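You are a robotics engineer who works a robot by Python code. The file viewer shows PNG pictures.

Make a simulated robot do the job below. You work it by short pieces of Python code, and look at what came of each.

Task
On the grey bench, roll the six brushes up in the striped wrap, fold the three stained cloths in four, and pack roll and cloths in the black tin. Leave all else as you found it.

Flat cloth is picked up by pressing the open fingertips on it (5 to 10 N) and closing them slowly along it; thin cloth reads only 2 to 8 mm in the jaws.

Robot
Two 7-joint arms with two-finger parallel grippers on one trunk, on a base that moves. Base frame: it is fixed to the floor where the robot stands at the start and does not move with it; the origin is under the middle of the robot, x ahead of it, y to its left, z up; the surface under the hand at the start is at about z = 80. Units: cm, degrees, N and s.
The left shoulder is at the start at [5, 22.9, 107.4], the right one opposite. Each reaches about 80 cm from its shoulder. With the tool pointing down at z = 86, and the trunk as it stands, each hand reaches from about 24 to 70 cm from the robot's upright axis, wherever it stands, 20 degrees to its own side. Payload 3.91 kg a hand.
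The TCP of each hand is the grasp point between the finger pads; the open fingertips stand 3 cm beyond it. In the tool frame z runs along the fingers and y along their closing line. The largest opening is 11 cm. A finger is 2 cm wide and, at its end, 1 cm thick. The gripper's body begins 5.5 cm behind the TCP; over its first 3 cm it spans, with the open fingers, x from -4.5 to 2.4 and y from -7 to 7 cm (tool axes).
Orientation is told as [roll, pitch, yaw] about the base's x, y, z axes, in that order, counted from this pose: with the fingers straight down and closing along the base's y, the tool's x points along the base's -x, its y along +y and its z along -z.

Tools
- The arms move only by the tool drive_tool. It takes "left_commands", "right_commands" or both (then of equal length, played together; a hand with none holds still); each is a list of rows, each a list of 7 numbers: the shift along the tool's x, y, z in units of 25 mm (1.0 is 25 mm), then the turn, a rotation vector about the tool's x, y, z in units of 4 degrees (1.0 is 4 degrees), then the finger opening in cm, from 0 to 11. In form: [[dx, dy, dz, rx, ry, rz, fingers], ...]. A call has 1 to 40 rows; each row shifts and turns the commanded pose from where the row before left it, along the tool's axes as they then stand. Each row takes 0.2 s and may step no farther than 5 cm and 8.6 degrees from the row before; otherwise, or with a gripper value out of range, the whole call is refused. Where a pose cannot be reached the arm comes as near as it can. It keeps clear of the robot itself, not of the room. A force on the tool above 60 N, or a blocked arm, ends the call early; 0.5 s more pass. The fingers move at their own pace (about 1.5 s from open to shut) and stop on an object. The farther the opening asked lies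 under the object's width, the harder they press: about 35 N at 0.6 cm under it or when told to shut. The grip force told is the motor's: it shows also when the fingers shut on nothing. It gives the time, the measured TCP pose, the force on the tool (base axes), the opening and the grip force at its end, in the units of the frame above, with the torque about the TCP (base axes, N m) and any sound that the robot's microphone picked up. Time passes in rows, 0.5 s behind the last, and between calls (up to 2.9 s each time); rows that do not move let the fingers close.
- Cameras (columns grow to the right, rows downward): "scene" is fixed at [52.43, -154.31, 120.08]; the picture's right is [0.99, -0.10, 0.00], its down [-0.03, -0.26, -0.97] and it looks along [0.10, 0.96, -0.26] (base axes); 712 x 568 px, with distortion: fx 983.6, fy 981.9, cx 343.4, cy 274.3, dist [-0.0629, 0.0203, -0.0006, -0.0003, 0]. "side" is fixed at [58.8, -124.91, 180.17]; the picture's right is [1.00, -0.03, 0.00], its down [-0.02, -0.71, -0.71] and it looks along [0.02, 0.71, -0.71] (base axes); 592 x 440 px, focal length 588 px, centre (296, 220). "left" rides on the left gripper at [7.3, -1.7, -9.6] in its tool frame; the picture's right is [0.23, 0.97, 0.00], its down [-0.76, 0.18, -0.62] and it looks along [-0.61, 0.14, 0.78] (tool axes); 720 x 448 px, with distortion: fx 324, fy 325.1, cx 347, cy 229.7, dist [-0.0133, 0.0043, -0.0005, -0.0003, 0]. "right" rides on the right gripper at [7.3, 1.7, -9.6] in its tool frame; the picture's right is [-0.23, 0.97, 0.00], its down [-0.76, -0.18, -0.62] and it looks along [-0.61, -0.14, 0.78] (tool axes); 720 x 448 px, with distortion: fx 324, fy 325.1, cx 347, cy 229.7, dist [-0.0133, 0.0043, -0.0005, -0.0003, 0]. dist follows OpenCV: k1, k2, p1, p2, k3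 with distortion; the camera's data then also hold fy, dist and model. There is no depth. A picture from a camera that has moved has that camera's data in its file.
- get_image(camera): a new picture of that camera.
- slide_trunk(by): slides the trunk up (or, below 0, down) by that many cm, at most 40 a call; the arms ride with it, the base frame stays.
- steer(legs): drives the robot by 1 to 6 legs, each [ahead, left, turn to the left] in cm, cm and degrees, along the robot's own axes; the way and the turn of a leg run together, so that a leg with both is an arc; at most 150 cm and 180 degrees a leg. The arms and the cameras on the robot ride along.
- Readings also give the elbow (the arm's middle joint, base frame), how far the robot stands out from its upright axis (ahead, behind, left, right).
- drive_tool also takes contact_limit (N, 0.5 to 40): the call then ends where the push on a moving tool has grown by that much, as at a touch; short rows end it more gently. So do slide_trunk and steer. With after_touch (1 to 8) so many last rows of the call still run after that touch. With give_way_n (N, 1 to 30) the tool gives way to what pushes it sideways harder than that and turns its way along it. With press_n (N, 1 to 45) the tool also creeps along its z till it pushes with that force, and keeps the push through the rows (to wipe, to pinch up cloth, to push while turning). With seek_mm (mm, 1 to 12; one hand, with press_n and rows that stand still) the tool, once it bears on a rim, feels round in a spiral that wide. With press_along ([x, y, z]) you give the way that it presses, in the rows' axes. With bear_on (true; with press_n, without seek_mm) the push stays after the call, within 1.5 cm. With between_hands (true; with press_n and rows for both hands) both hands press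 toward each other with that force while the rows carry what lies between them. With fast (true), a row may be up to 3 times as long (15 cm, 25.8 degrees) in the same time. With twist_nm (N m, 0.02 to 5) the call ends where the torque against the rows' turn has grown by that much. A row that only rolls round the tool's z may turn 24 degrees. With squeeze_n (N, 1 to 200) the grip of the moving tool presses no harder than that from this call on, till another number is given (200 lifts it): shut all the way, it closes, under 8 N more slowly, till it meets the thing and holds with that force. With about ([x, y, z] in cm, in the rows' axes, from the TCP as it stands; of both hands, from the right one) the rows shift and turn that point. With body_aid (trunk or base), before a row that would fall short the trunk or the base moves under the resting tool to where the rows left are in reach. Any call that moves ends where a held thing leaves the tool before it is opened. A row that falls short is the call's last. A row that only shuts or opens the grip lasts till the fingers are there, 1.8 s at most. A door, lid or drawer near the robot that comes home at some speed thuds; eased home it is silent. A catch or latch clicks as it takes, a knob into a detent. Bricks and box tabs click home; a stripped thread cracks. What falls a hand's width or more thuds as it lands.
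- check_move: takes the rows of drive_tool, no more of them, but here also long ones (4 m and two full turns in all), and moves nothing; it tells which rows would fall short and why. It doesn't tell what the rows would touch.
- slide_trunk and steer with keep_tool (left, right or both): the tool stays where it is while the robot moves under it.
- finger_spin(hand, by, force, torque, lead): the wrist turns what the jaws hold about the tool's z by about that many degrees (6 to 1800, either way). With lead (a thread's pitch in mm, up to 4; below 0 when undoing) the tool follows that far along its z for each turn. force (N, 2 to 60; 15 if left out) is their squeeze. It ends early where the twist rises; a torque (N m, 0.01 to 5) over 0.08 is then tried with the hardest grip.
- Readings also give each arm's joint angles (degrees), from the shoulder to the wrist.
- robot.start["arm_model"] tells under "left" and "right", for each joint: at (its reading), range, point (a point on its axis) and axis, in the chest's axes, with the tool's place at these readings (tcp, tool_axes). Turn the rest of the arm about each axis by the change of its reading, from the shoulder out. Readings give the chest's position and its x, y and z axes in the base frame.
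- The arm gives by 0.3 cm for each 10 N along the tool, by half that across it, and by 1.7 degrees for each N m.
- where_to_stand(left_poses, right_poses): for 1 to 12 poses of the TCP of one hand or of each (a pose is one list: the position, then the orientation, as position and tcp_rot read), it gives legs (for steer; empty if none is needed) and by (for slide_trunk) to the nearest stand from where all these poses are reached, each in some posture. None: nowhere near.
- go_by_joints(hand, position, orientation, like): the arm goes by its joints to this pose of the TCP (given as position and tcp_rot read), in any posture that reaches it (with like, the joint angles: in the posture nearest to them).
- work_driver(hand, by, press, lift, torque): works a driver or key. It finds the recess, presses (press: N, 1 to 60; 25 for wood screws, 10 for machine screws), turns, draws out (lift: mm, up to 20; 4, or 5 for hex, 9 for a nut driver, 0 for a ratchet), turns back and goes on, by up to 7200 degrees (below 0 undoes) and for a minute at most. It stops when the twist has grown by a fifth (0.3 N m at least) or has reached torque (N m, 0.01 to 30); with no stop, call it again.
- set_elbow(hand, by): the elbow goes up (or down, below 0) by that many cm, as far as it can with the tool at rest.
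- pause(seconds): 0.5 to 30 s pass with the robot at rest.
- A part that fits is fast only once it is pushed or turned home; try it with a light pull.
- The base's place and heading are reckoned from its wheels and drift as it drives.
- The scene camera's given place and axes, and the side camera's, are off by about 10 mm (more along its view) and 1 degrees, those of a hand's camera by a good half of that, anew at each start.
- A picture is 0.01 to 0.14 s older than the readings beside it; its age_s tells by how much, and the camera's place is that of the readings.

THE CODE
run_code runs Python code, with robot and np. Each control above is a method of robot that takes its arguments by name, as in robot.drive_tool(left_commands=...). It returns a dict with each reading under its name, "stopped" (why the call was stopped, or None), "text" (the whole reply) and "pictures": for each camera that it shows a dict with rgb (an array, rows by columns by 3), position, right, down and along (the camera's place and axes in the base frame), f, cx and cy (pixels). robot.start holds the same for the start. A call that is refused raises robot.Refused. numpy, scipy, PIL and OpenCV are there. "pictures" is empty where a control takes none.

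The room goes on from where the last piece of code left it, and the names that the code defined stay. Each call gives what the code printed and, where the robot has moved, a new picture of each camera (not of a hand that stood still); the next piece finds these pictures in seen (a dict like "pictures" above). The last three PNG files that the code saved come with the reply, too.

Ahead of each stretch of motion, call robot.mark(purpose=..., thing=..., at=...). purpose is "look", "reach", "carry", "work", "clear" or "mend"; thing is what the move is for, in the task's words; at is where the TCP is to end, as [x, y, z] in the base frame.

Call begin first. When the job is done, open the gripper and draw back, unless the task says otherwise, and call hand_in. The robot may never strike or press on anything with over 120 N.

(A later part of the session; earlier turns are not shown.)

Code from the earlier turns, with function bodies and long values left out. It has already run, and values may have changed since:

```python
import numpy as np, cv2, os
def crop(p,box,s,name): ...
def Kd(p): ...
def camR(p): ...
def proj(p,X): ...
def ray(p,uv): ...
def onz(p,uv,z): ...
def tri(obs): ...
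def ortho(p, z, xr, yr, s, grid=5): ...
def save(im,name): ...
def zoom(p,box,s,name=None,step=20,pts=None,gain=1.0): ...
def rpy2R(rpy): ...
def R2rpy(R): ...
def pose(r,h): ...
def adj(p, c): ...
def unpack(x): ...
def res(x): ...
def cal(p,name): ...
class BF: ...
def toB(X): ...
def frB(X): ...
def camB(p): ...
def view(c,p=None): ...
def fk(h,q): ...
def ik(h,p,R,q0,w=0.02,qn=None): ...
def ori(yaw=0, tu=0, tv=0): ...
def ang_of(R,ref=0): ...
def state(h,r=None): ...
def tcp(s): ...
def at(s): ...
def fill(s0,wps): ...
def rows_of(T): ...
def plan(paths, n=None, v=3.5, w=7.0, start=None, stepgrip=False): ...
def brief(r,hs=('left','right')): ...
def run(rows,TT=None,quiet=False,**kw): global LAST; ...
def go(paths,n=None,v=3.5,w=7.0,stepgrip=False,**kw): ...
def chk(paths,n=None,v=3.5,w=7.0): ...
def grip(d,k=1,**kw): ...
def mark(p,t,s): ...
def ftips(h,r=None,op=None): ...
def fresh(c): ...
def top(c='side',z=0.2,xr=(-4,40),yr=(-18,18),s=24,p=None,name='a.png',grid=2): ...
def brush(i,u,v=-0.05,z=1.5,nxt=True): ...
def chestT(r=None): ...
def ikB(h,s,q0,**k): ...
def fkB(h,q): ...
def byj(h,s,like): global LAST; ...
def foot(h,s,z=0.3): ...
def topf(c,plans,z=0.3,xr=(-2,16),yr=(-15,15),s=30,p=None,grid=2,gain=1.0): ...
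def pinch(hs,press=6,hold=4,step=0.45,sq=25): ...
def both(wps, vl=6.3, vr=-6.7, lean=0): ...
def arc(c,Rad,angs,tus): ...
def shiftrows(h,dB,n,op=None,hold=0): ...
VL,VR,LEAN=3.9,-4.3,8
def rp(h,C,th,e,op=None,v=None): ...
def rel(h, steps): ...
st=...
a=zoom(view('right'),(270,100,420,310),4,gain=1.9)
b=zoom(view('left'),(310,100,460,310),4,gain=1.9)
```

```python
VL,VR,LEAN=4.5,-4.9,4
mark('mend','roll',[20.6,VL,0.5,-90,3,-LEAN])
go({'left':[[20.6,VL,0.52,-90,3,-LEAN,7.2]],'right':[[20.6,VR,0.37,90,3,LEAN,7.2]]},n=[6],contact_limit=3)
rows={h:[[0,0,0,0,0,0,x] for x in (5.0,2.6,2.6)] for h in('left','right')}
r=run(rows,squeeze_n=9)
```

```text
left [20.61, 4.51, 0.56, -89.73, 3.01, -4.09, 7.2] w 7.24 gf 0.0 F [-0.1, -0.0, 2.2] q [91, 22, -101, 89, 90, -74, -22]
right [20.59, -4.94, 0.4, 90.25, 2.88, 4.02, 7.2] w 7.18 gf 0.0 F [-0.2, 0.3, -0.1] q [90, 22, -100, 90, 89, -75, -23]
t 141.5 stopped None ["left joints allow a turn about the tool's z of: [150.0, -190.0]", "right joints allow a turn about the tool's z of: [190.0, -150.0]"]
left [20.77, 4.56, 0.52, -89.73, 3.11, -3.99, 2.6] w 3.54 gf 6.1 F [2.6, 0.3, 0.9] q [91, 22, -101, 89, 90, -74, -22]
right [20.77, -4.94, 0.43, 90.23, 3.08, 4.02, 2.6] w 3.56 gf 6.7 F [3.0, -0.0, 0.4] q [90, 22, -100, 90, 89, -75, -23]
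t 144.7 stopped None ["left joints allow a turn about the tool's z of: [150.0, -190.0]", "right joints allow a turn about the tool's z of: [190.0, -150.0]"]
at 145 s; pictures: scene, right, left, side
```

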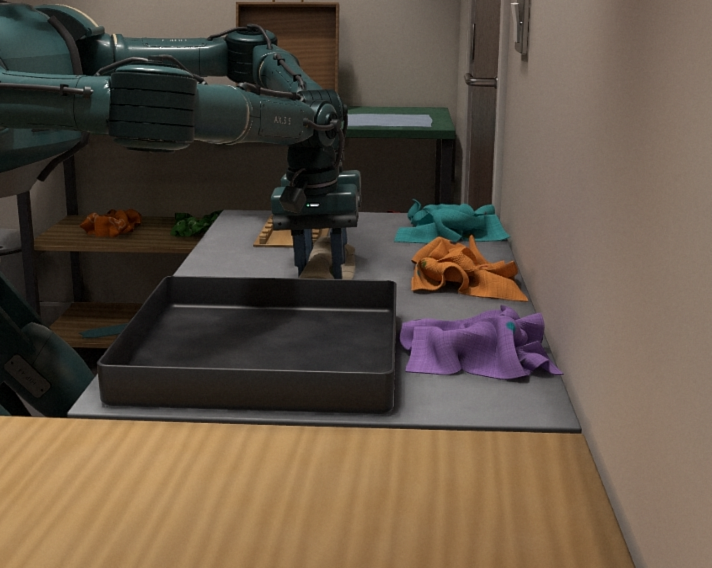

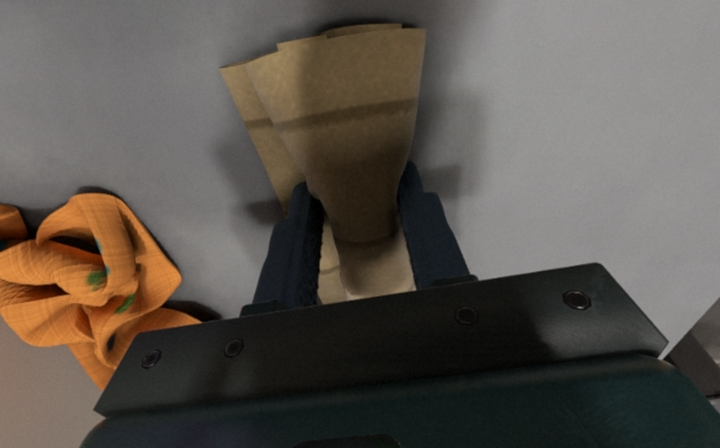

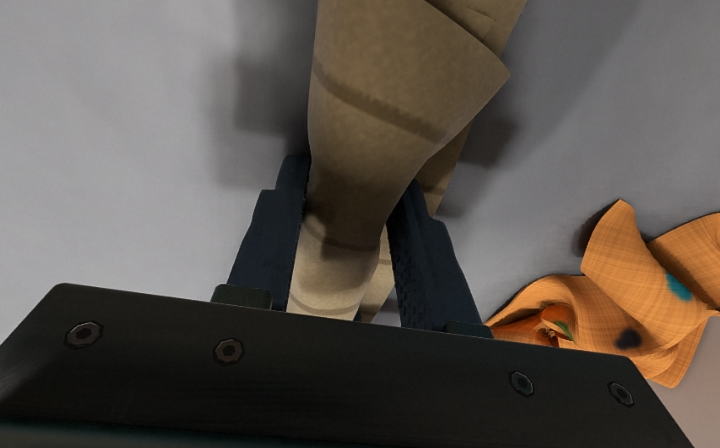

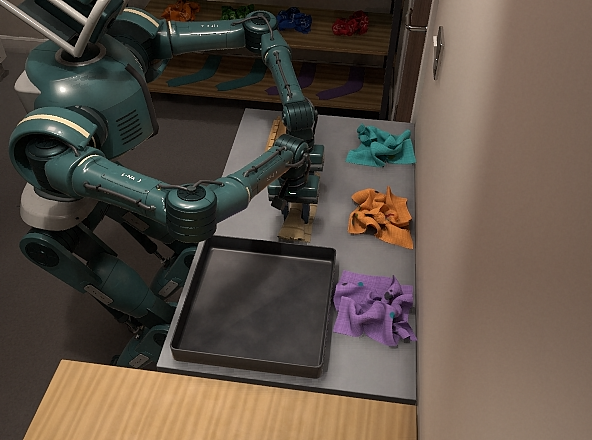

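```python
C=(13,6.0)
mark('work','roll',rp('left',C,-50,1.2,0))
go({h:[rp(h,(20,4.5),-5,1.2),rp(h,C,-50,1.2)] for h in('left','right')},n=[5,9])
zoom(fresh('scene'),(200,170,370,290),5,'a.png',gain=1.2);
zoom(fresh('side'),(220,160,350,250),6,'b.png',gain=1.2);
```

```text
left [20.18, 4.42, 2.28, -90.03, -1.1, -4.2, 2.6] w 2.4 gf 0.1 F [-0.4, 0.0, -0.3] q [93, 21, -100, 87, 96, -78, -25]
right [20.22, -4.9, 2.18, 90.21, -0.91, 4.0, 2.6] w 2.54 gf 0.1 F [-0.2, 0.2, -0.2] q [91, 22, -98, 87, 94, -79, -25]
t 146.0 stopped stopped in row 4 (right hand): the held thing left the tool; the commanded pose is now the measured one ["left joints allow a turn about the tool's z of: [140.0, -200.0]", "right joints allow a turn about the tool's z of: [200.0, -140.0]", 'stopped in row 4 (right hand): the held thing left the tool; the commanded pose is now the measured one']
at 146 s; pictures: scene, right, left, side, a.png, b.png
```

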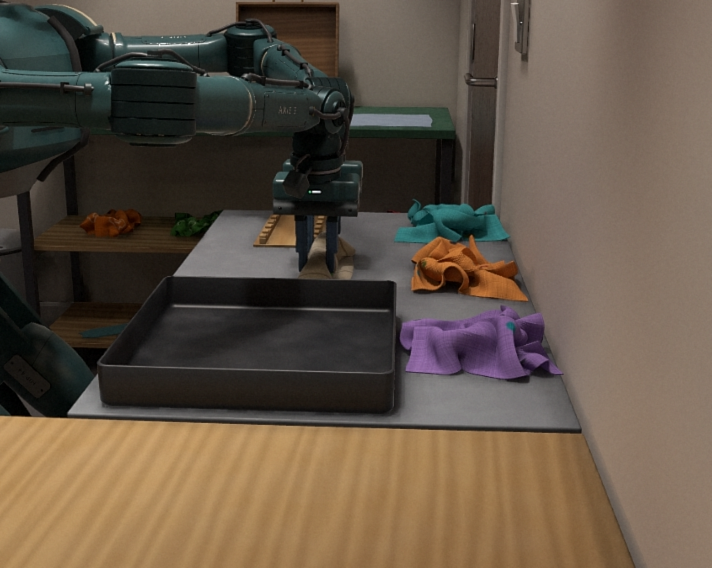

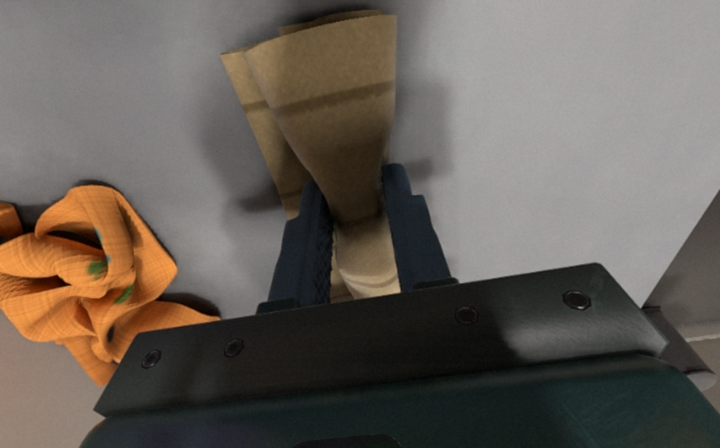

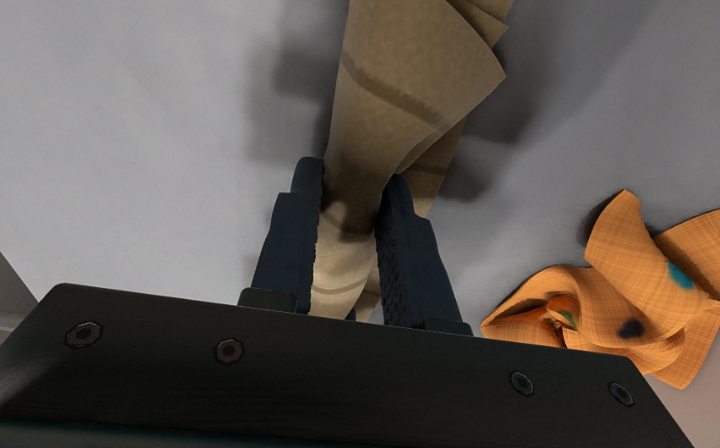

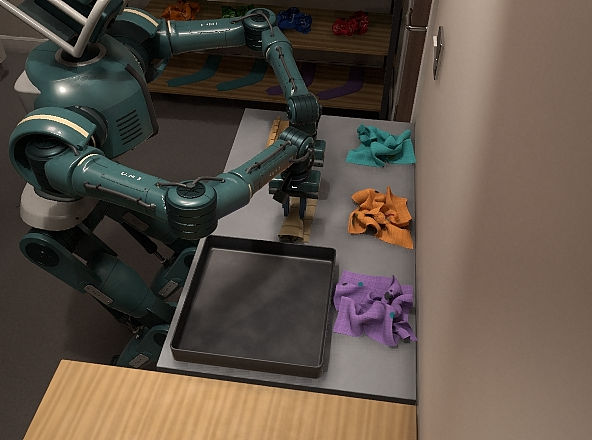

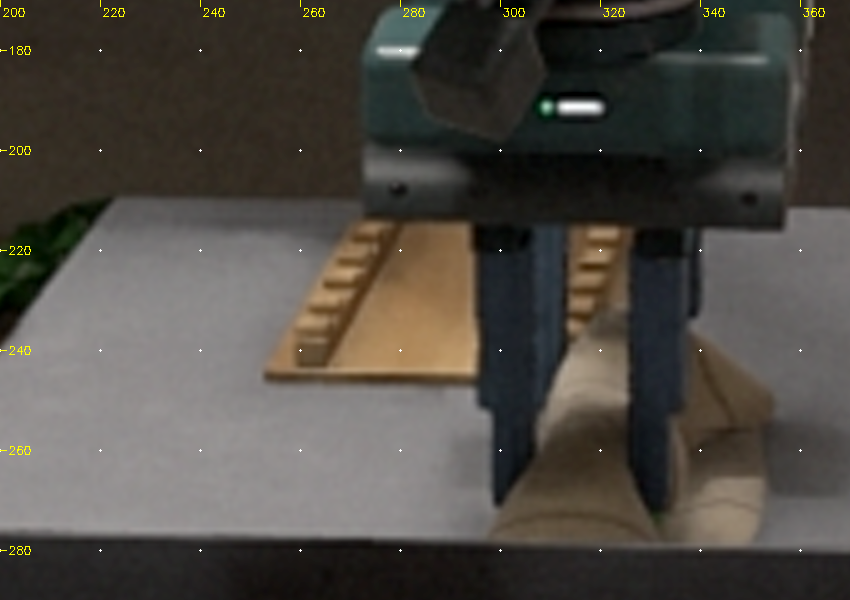

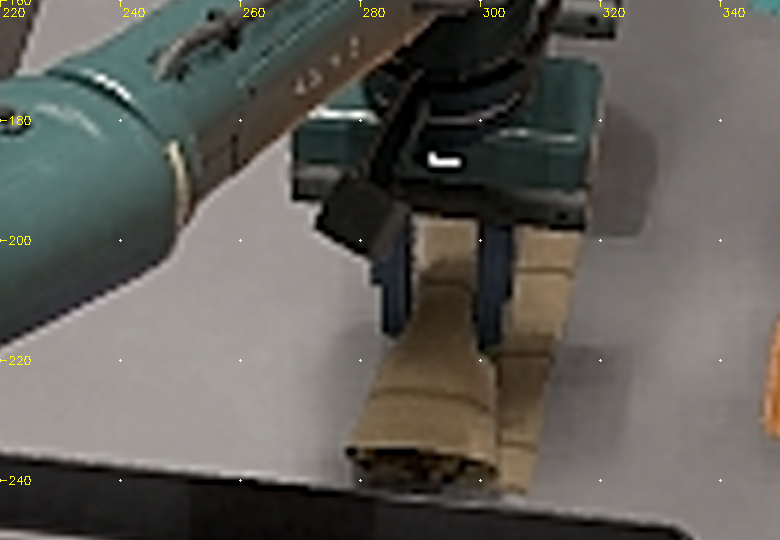

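```python
mark('mend','roll',[25,8,0.5,-90,0,0])
go({'left':[[20.3,4.6,3.6,-90,0,-3,4.5],[22,6,5.5,-90,0,-1,4.5],[25.5,8,5.0,-90,0,0,2.6]],'right':[[20.3,-5.0,3.5,90,0,3,4.5],[22,-6.2,5.5,90,0,1,4.5],[25.5,-8,5.0,90,0,0,2.6]]},n=[3,3,4],squeeze_n=25)
kw=dict(z=0.4,xr=(14,32),yr=(-15,15),s=24)
save(np.hstack([topf(c,[],p=fresh(c),gain=1.3,**kw) for c in('left','right','side')]),'a.png')
zoom(fresh('scene'),(290,215,390,285),8,'b.png',step=10,gain=1.4);
```

```text
left [25.54, 8.05, 5.02, -89.95, -0.1, -0.2, 2.6] w 2.57 gf 0.2 F [-0.2, 0.2, 0.0] q [95, 19, -99, 74, 97, -84, -36]
right [25.49, -7.96, 5.04, 90.25, -0.1, -0.0, 2.6] w 2.65 gf 0.1 F [-0.1, -0.0, 0.0] q [94, 19, -97, 74, 95, -85, -35]
t 148.8 stopped None ["left joints allow a turn about the tool's z of: [130.0, -210.0]", "right joints allow a turn about the tool's z of: [210.0, -130.0]"]
at 149 s; pictures: scene, right, left, side, a.png, b.png
```

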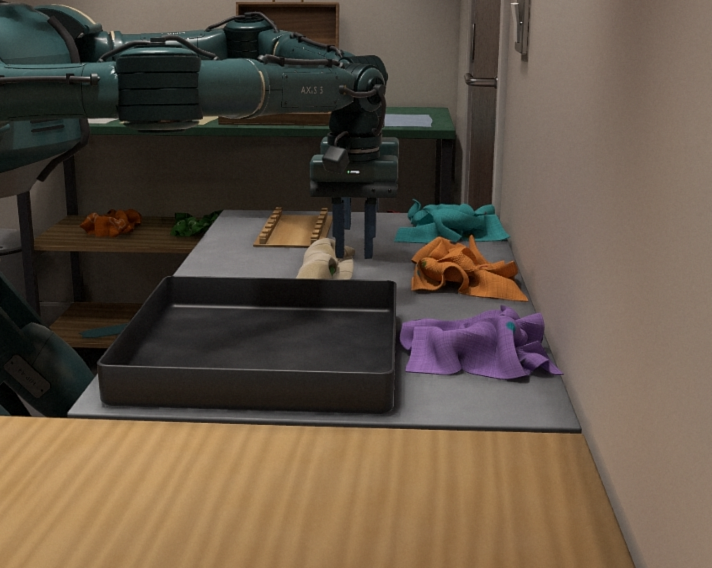

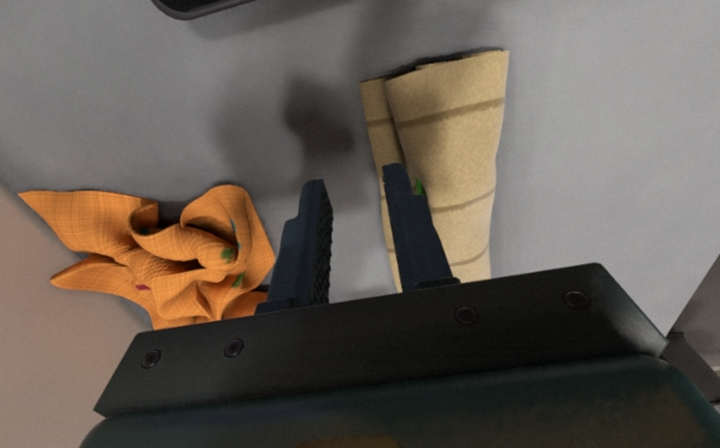

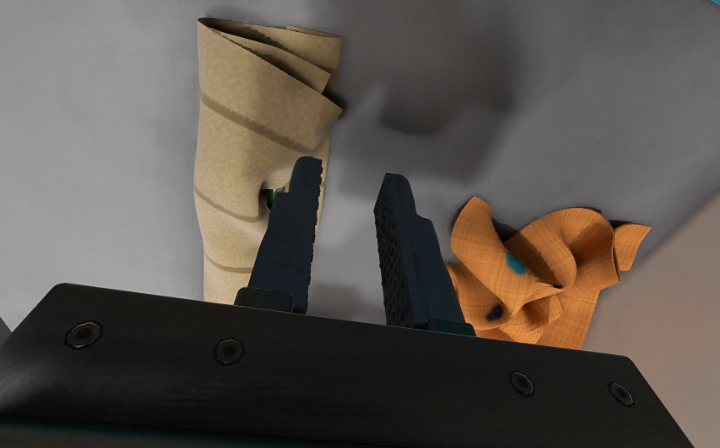

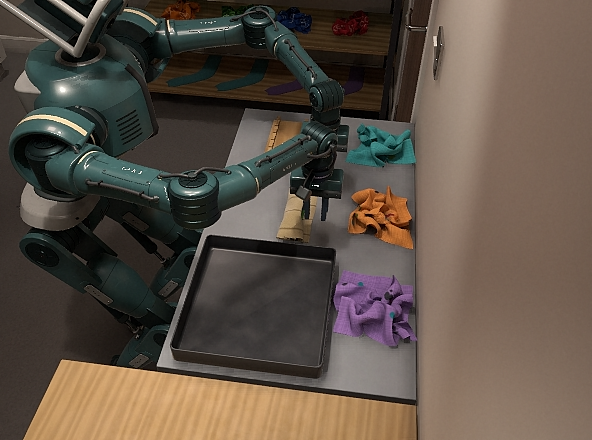

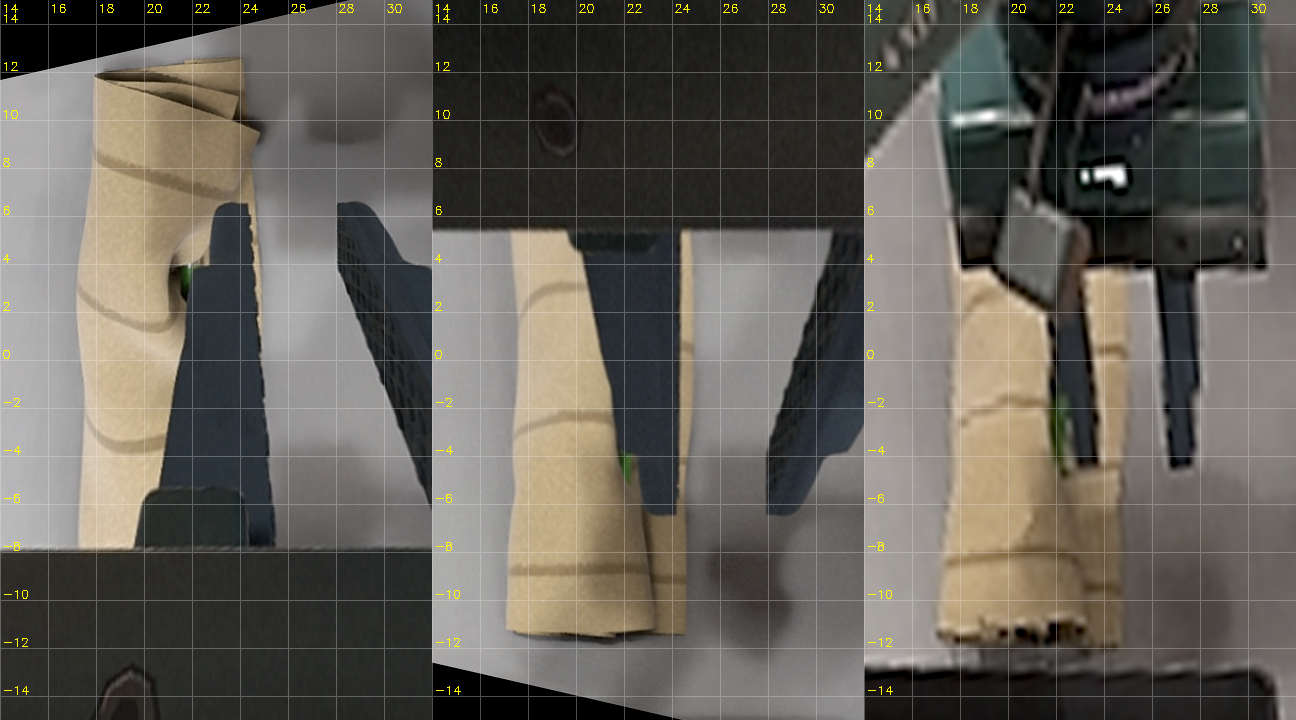

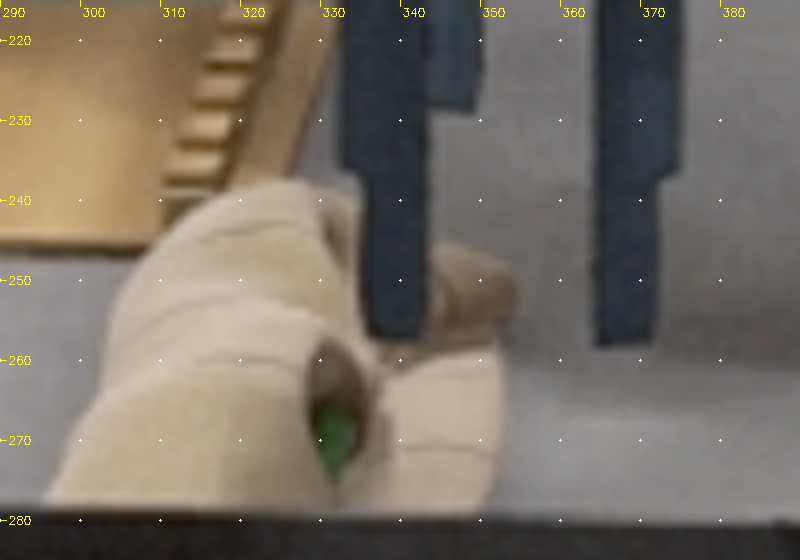

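```python
mark('mend','roll',[20.1,0,0.35,90,0,0])
go({'left':[[23,12.5,7,-90,0,-8,3.0],[20,14,9,-90,0,-12,3.0]],'right':[[21,-1.5,4.6,90,2,0,6.5],[20.1,-0.2,2.5,90,2,0,7.0]]},n=[6,3])
zoom(fresh('left'),(250,100,470,330),4,'a.png',gain=1.4);
kw=dict(z=1.0,xr=(14,28),yr=(-15,15),s=24)
save(np.hstack([topf(c,[state('right')],p=fresh(c),gain=1.3,**kw) for c in('left','right','side')]),'b.png')
```

```text
left [19.94, 13.97, 9.02, -89.97, -0.09, -11.7, 3.0] w 2.86 gf 0.1 F [-0.2, -0.0, -0.1] q [97, 41, -94, 97, 102, -80, -35]
right [20.13, -0.18, 2.45, 89.85, 1.9, -0.1, 7.0] w 7.1 gf 0.0 F [0.1, 0.1, 0.0] q [92, 12, -99, 83, 91, -81, -19]
t 151.1 stopped None ["left joints allow a turn about the tool's z of: [130.0, -210.0]", "right joints allow a turn about the tool's z of: [190.0, -150.0]"]
at 151 s; pictures: scene, right, left, side, a.png, b.png
```

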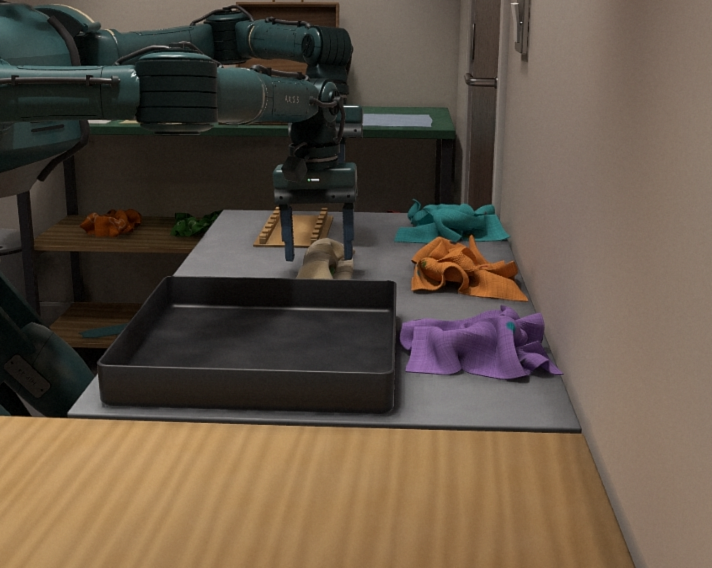

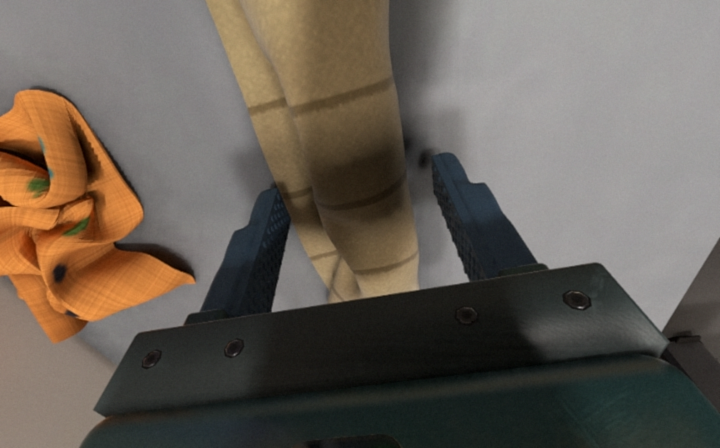

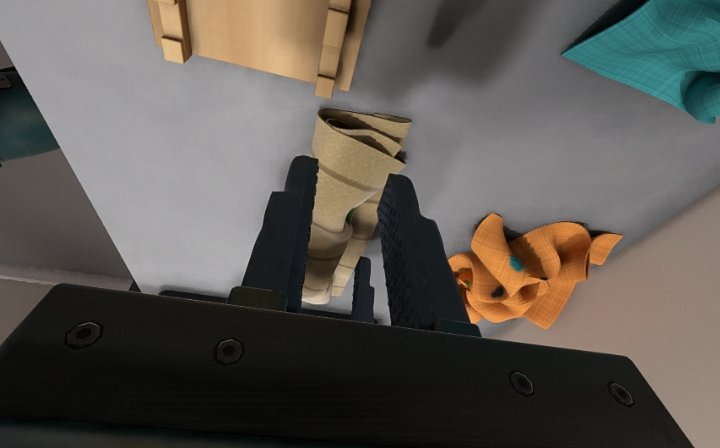

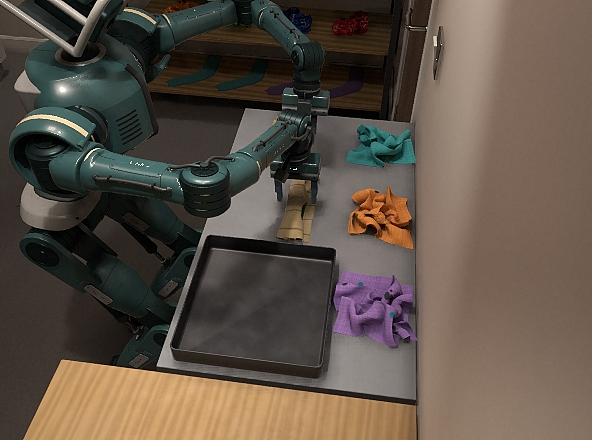

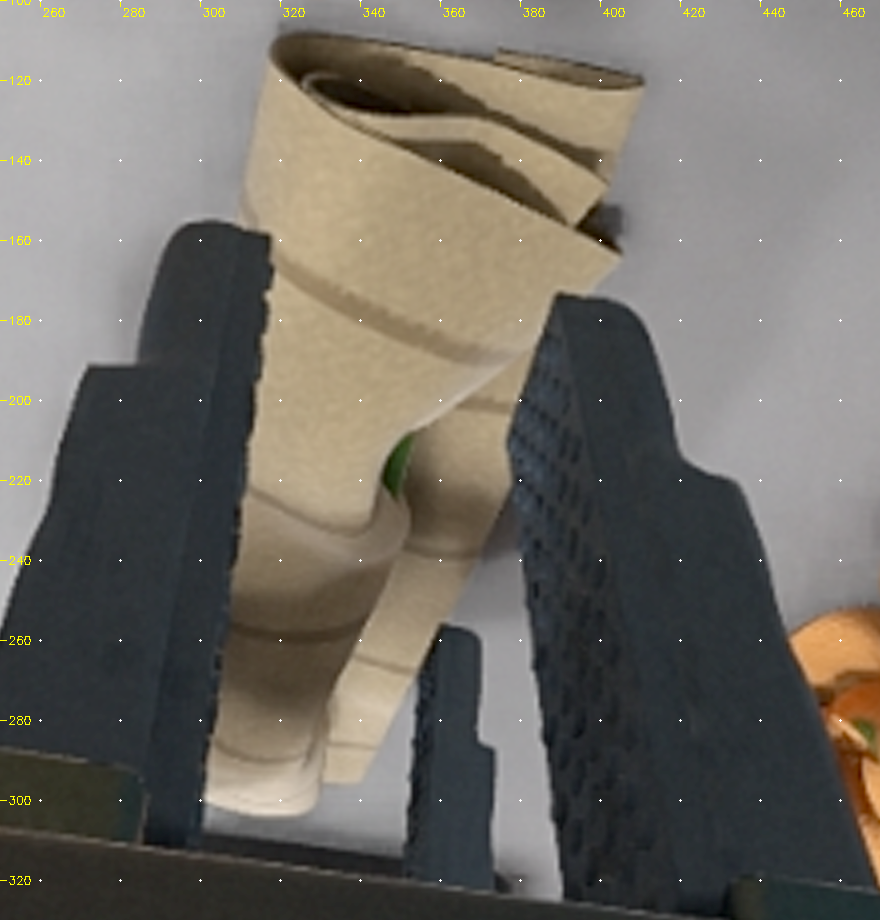

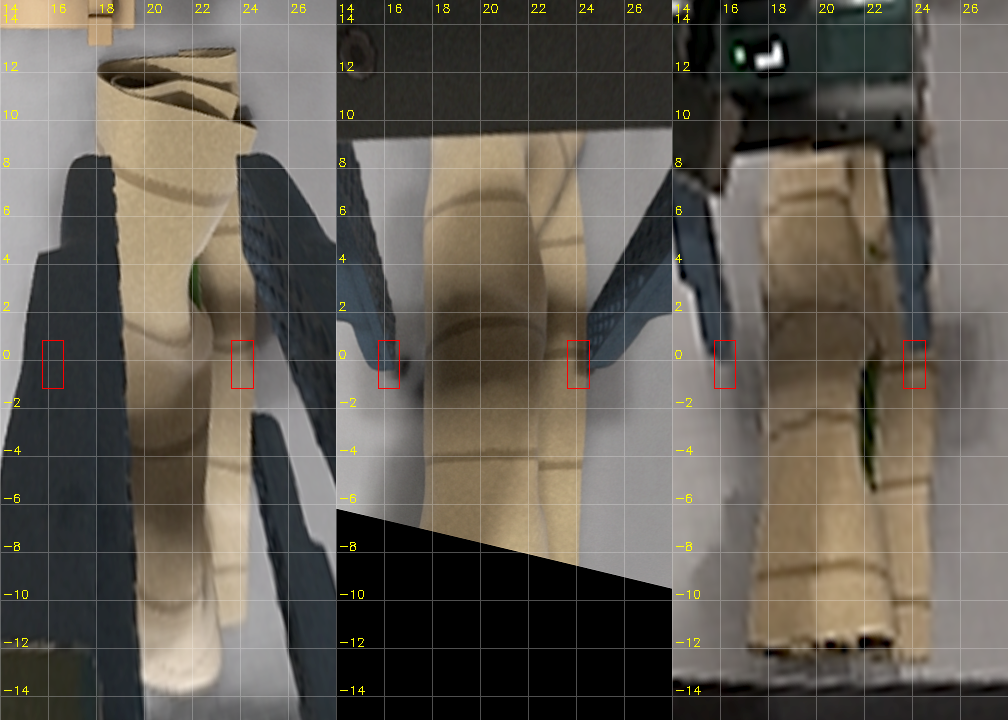

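```python
print(state('left').round(2),state('right').round(2))
mark('mend','roll',[20.1,0.8,0.3,90,3,0])
go({'right':[[20.1,0.8,0.3,90,3,0,7.0]]},n=[5],contact_limit=3)
r=grip({'right':0},k=3,squeeze_n=9)
zoom(fresh('left'),(250,100,470,330),3,'a.png',gain=1.4);
```

```text
[ 19.94  13.97   9.02 -89.97  -0.09 -11.7    3.  ] [20.13 -0.18  2.45 89.85  1.9  -0.1   7.  ]
right [20.1, 0.73, 0.31, 89.85, 2.9, -0.01, 7.0] w 7.1 gf 0.0 F [0.0, 0.0, 0.0] q [91, 10, -101, 82, 90, -78, -18]
t 152.6 stopped None ["right joints allow a turn about the tool's z of: [190.0, -150.0]"]
right [20.2, 0.84, 0.48, 89.84, 3.4, 0.09, 0.0] w 3.67 gf 6.6 F [0.4, -0.3, 3.8] q [91, 10, -101, 82, 89, -78, -18]
t 155.6 stopped None ["right joints allow a turn about the tool's z of: [190.0, -150.0]"]
at 156 s; pictures: scene, right, side, a.png
```

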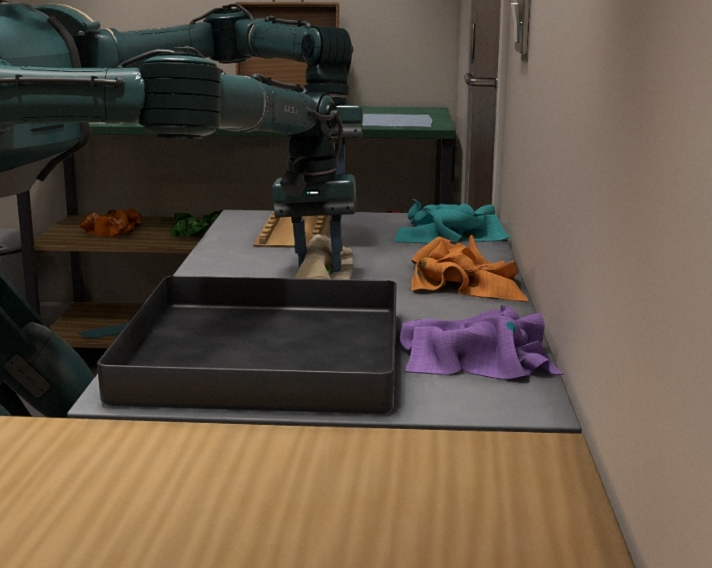

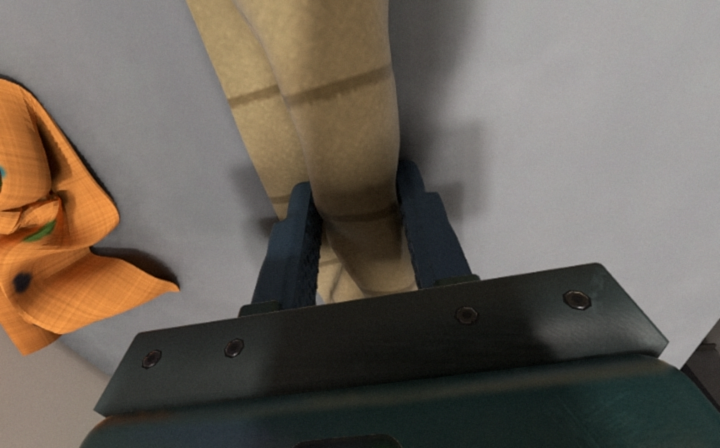

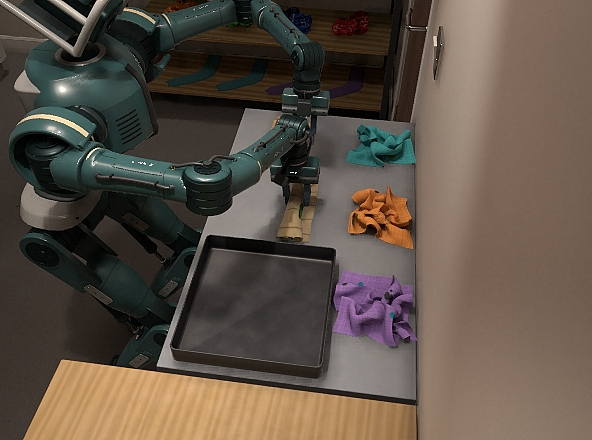

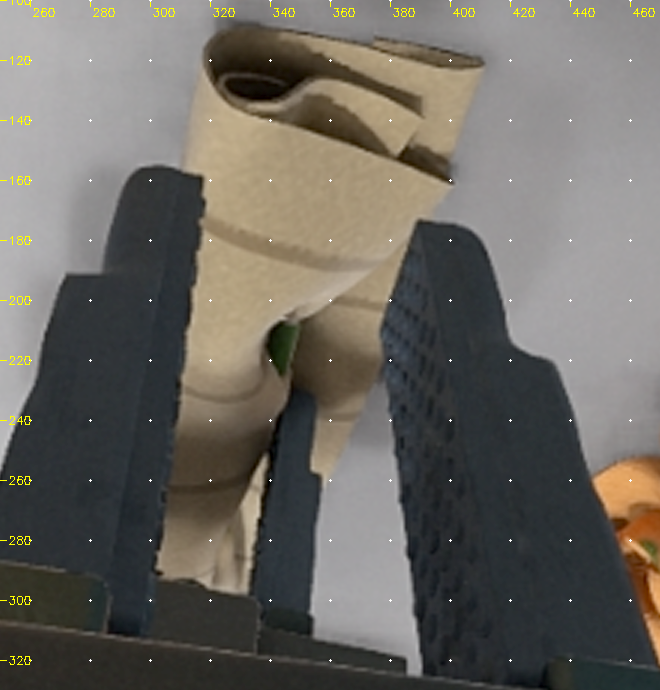

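```python
mark('mend','roll',[12,0.8,11.5,90,0,0])
r=go({'right':[[20.0,0.8,2.5,90,2,0],[17,0.8,8,90,0,0],[12.5,0.8,12.0,90,0,0]]},n=[6,5,5])
zoom(fresh('scene'),(200,130,400,290),5,'a.png',gain=1.3);
zoom(fresh('side'),(220,140,350,250),6,'b.png',gain=1.3);
```

```text
right [12.42, 0.73, 11.8, 89.95, -0.1, -0.2, 0.0] w 2.97 gf 5.8 F [-0.1, -0.1, -0.7] q [102, 15, -92, 98, 102, -89, -7]
t 159.4 stopped None ["right joints allow a turn about the tool's z of: [210.0, -160.0]"]
at 160 s; pictures: scene, right, side, a.png, b.png
```

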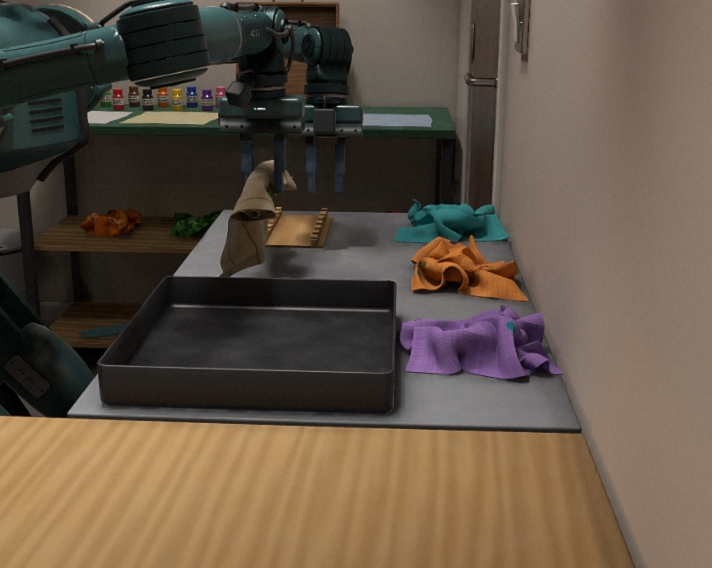

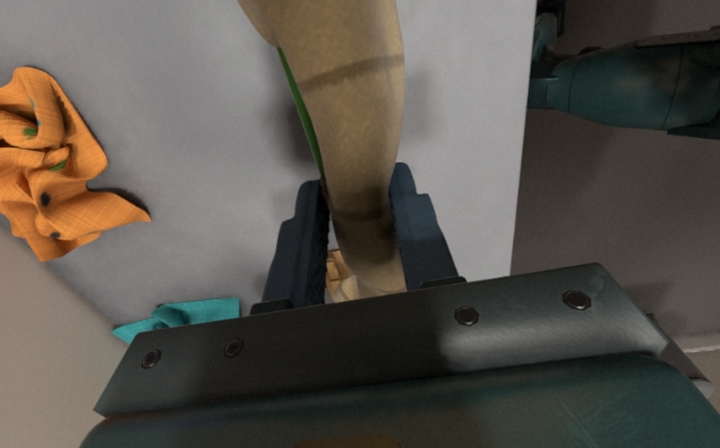

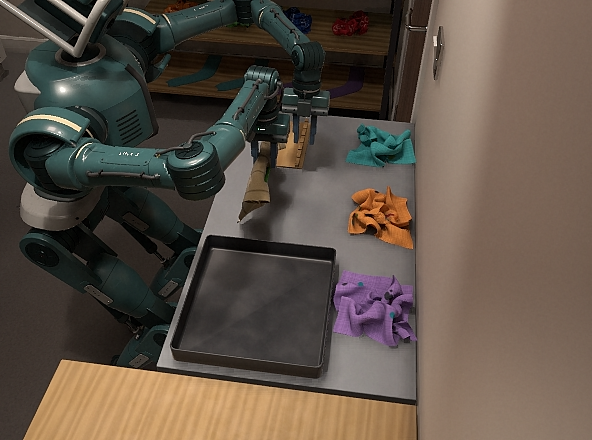

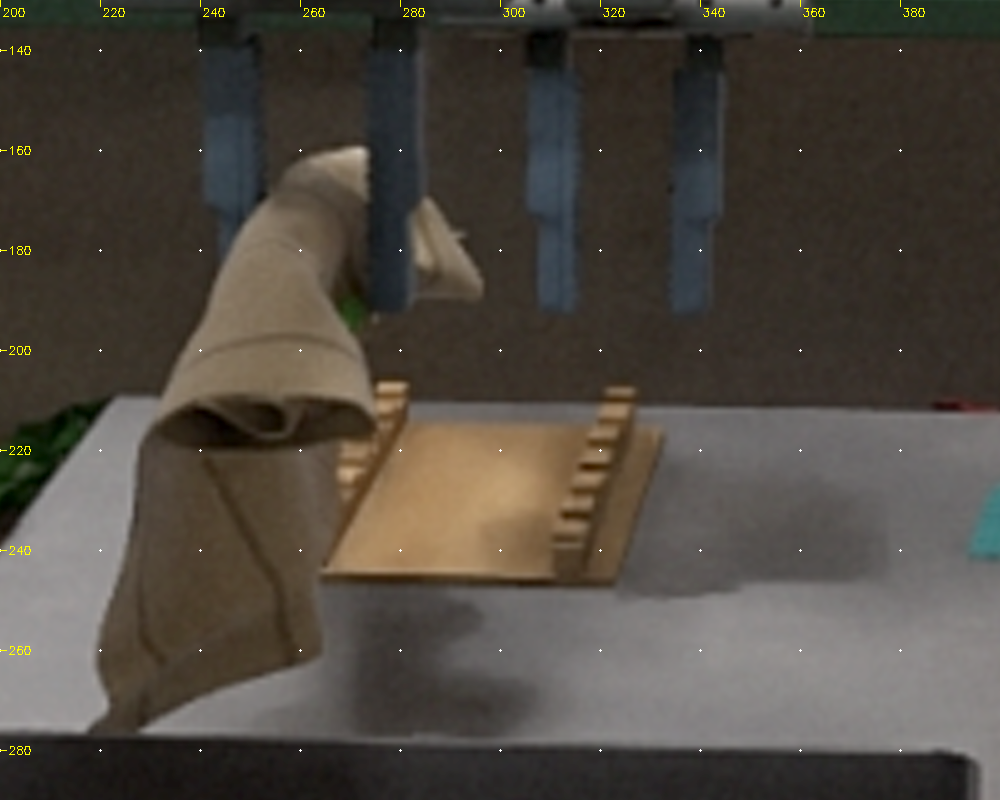

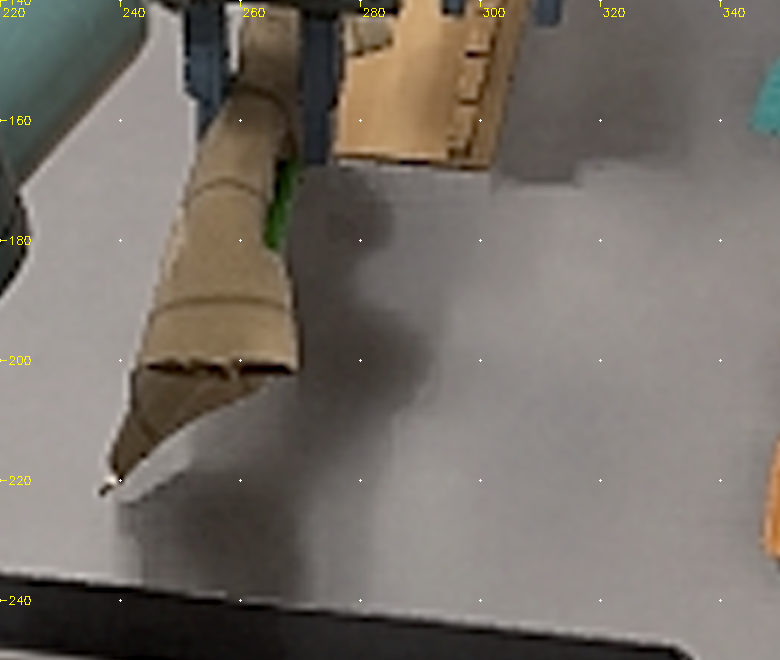

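```python
mark('mend','roll',[16.5,0.8,0.6,90,0,0])
go({'right':[[6.0,0.8,11.0,90,0,0],[8.5,0.8,7.0,90,0,0],[13.5,0.8,3.0,90,0,0],[16.5,0.8,0.7,90,0,0]],'left':[[15,15,10,-90,0,-12],[13,15,10,-90,0,-12],[11,15,9,-90,0,-12],[10,15,8,-90,0,-12]]},n=[5,3,3,4])
grip({'right':5.5},squeeze_n=25,quiet=True)
mark('mend','striped wrap',[8,-8,0.5,90,0,0])
go({'right':[[16.3,0.5,4.5,90,0,0,5.5],[8.5,-8,4.5,90,0,0,2.4]],'left':[[9.5,14,7,-90,0,-10,2.4],[8.5,8,4.5,-90,0,0,2.4]]},n=[4,6])
kw=dict(z=0.4,xr=(2,24),yr=(-15,15),s=20)
save(np.hstack([topf(c,[],p=fresh(c),gain=1.2,**kw) for c in('left','right','side')]),'a.png')
```

```text
right [16.55, 0.87, 0.76, 89.85, -0.2, 0.3, 0.0] w 2.48 gf 6.3 F [0.3, 0.2, 1.4] q [92, 12, -101, 88, 92, -80, -14]
left [10.04, 15.02, 7.97, -89.97, -0.09, -12.1, 3.0] w 2.86 gf 0.1 F [-0.2, 0.1, -0.1] q [98, 53, -96, 121, 99, -77, -23]
t 164.3 stopped None ["left joints allow a turn about the tool's z of: [150.0, -210.0]", "right joints allow a turn about the tool's z of: [190.0, -150.0]"]
right [8.39, -7.96, 4.45, 89.85, 0.0, 0.1, 2.4] w 2.43 gf 0.1 F [0.1, -0.2, 0.0] q [97, 32, -100, 118, 92, -82, -4]
left [8.48, 8.0, 4.46, -90.05, 0.3, -0.1, 2.4] w 2.4 gf 0.0 F [-0.3, 0.0, -0.1] q [97, 32, -100, 118, 92, -82, -4]
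t 167.7 stopped None ["left joints allow a turn about the tool's z of: [160.0, -180.0]", "right joints allow a turn about the tool's z of: [180.0, -160.0]"]
at 168 s; pictures: scene, right, left, side, a.png
```

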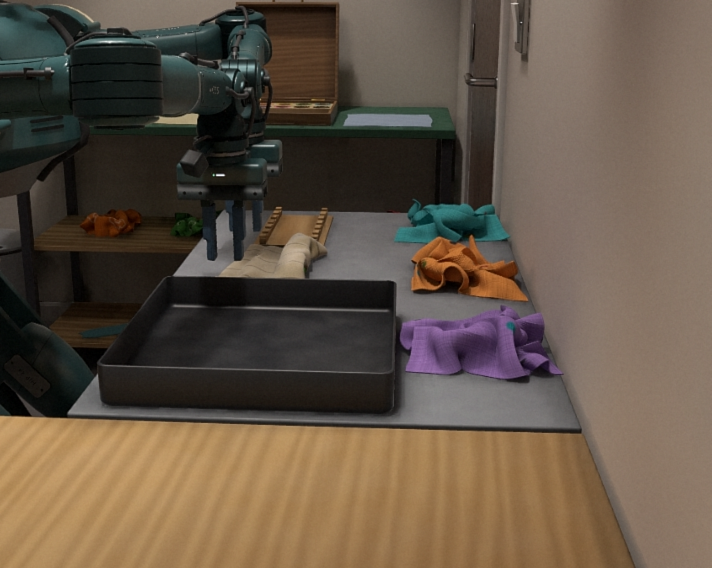

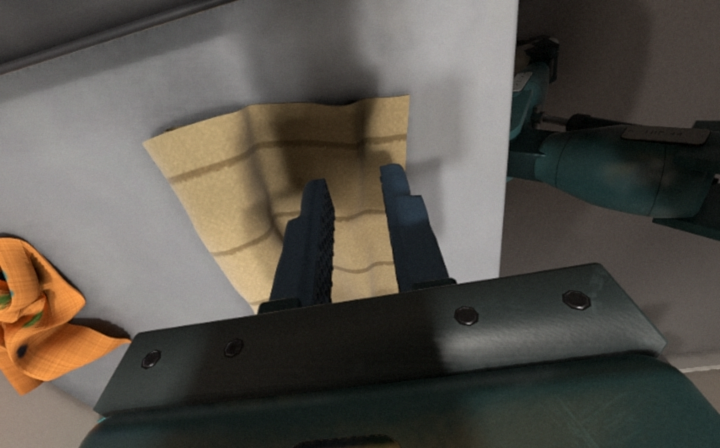

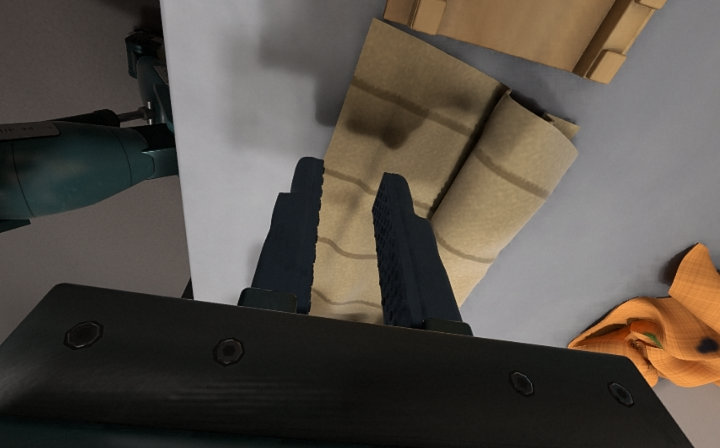

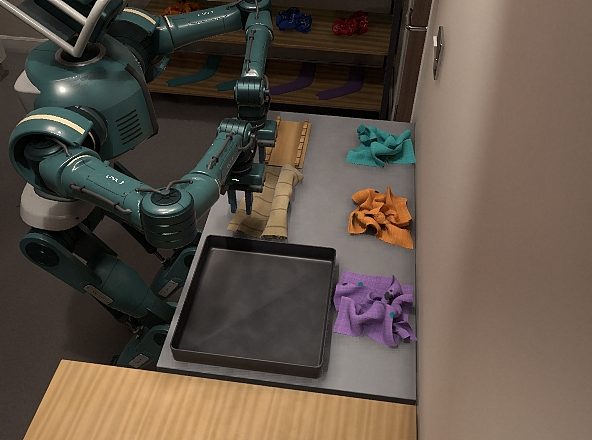

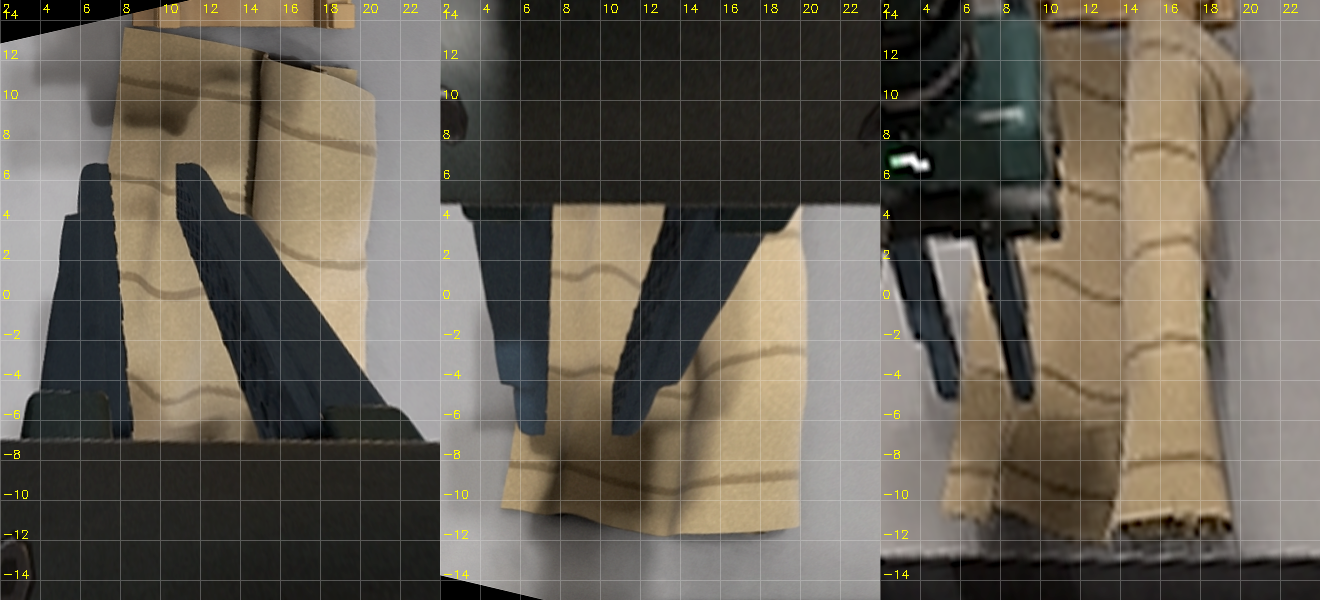

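```python
mark('mend','striped wrap',[7.2,-7,0.4,90,0,0])
go({'right':[[7.3,-7,0.75,90,0,0,2.4]],'left':[[9.4,9,0.8,-90,0,0,2.4]]},n=[4],quiet=True)
r=pinch(['left','right'],press=5,hold=4)
assert min(r['left_grip_width'],r['right_grip_width'])>0.1
mark('mend','striped wrap',[17.3,8.4,13,-90,0,0])
go({'right':[[8.3,-7.2,5,90,0,0],[12,-7.5,10.5,90,-3,0],[17.3,-7.7,13.2,90,-8,0]],'left':[[9.8,8.8,5,-90,0,0],[12.5,8.5,10.5,-90,-3,0],[17.3,8.4,13.2,-90,-8,0]]},v=2)
zoom(fresh('scene'),(230,150,390,290),6,'a.png',gain=1.3);
zoom(fresh('side'),(230,140,340,250),7,'b.png',gain=1.3);
```

```text
left [9.38, 8.96, 0.43, -90.15, 0.1, 0.2, 0.0] w 0.22 gf 21.7 F [-0.2, 0.3, 5.1] q [93, 32, -104, 116, 87, -78, -7]
right [7.31, -6.97, 0.29, 89.95, 0.1, -0.2, 0.0] w 0.16 gf 21.9 F [0.1, -0.4, 4.7] q [92, 29, -103, 118, 86, -79, -1]
t 172.3 stopped None ["left joints allow a turn about the tool's z of: [160.0, -180.0]", "right joints allow a turn about the tool's z of: [170.0, -170.0]"]
right [17.29, -7.73, 12.99, 90.14, -7.7, -0.12, 0.0] w 0.16 gf 22.0 F [-0.3, 0.4, -0.2] q [101, 24, -92, 88, 107, -96, -25]
left [17.35, 8.49, 12.98, -89.94, -7.8, 0.09, 0.0] w 0.22 gf 22.0 F [-0.5, -0.2, -0.1] q [102, 25, -94, 89, 108, -95, -26]
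t 175.4 stopped None ["left joints allow a turn about the tool's z of: [140.0, -220.0]", "right joints allow a turn about the tool's z of: [220.0, -140.0]"]
at 175 s; pictures: scene, right, left, side, a.png, b.png
```

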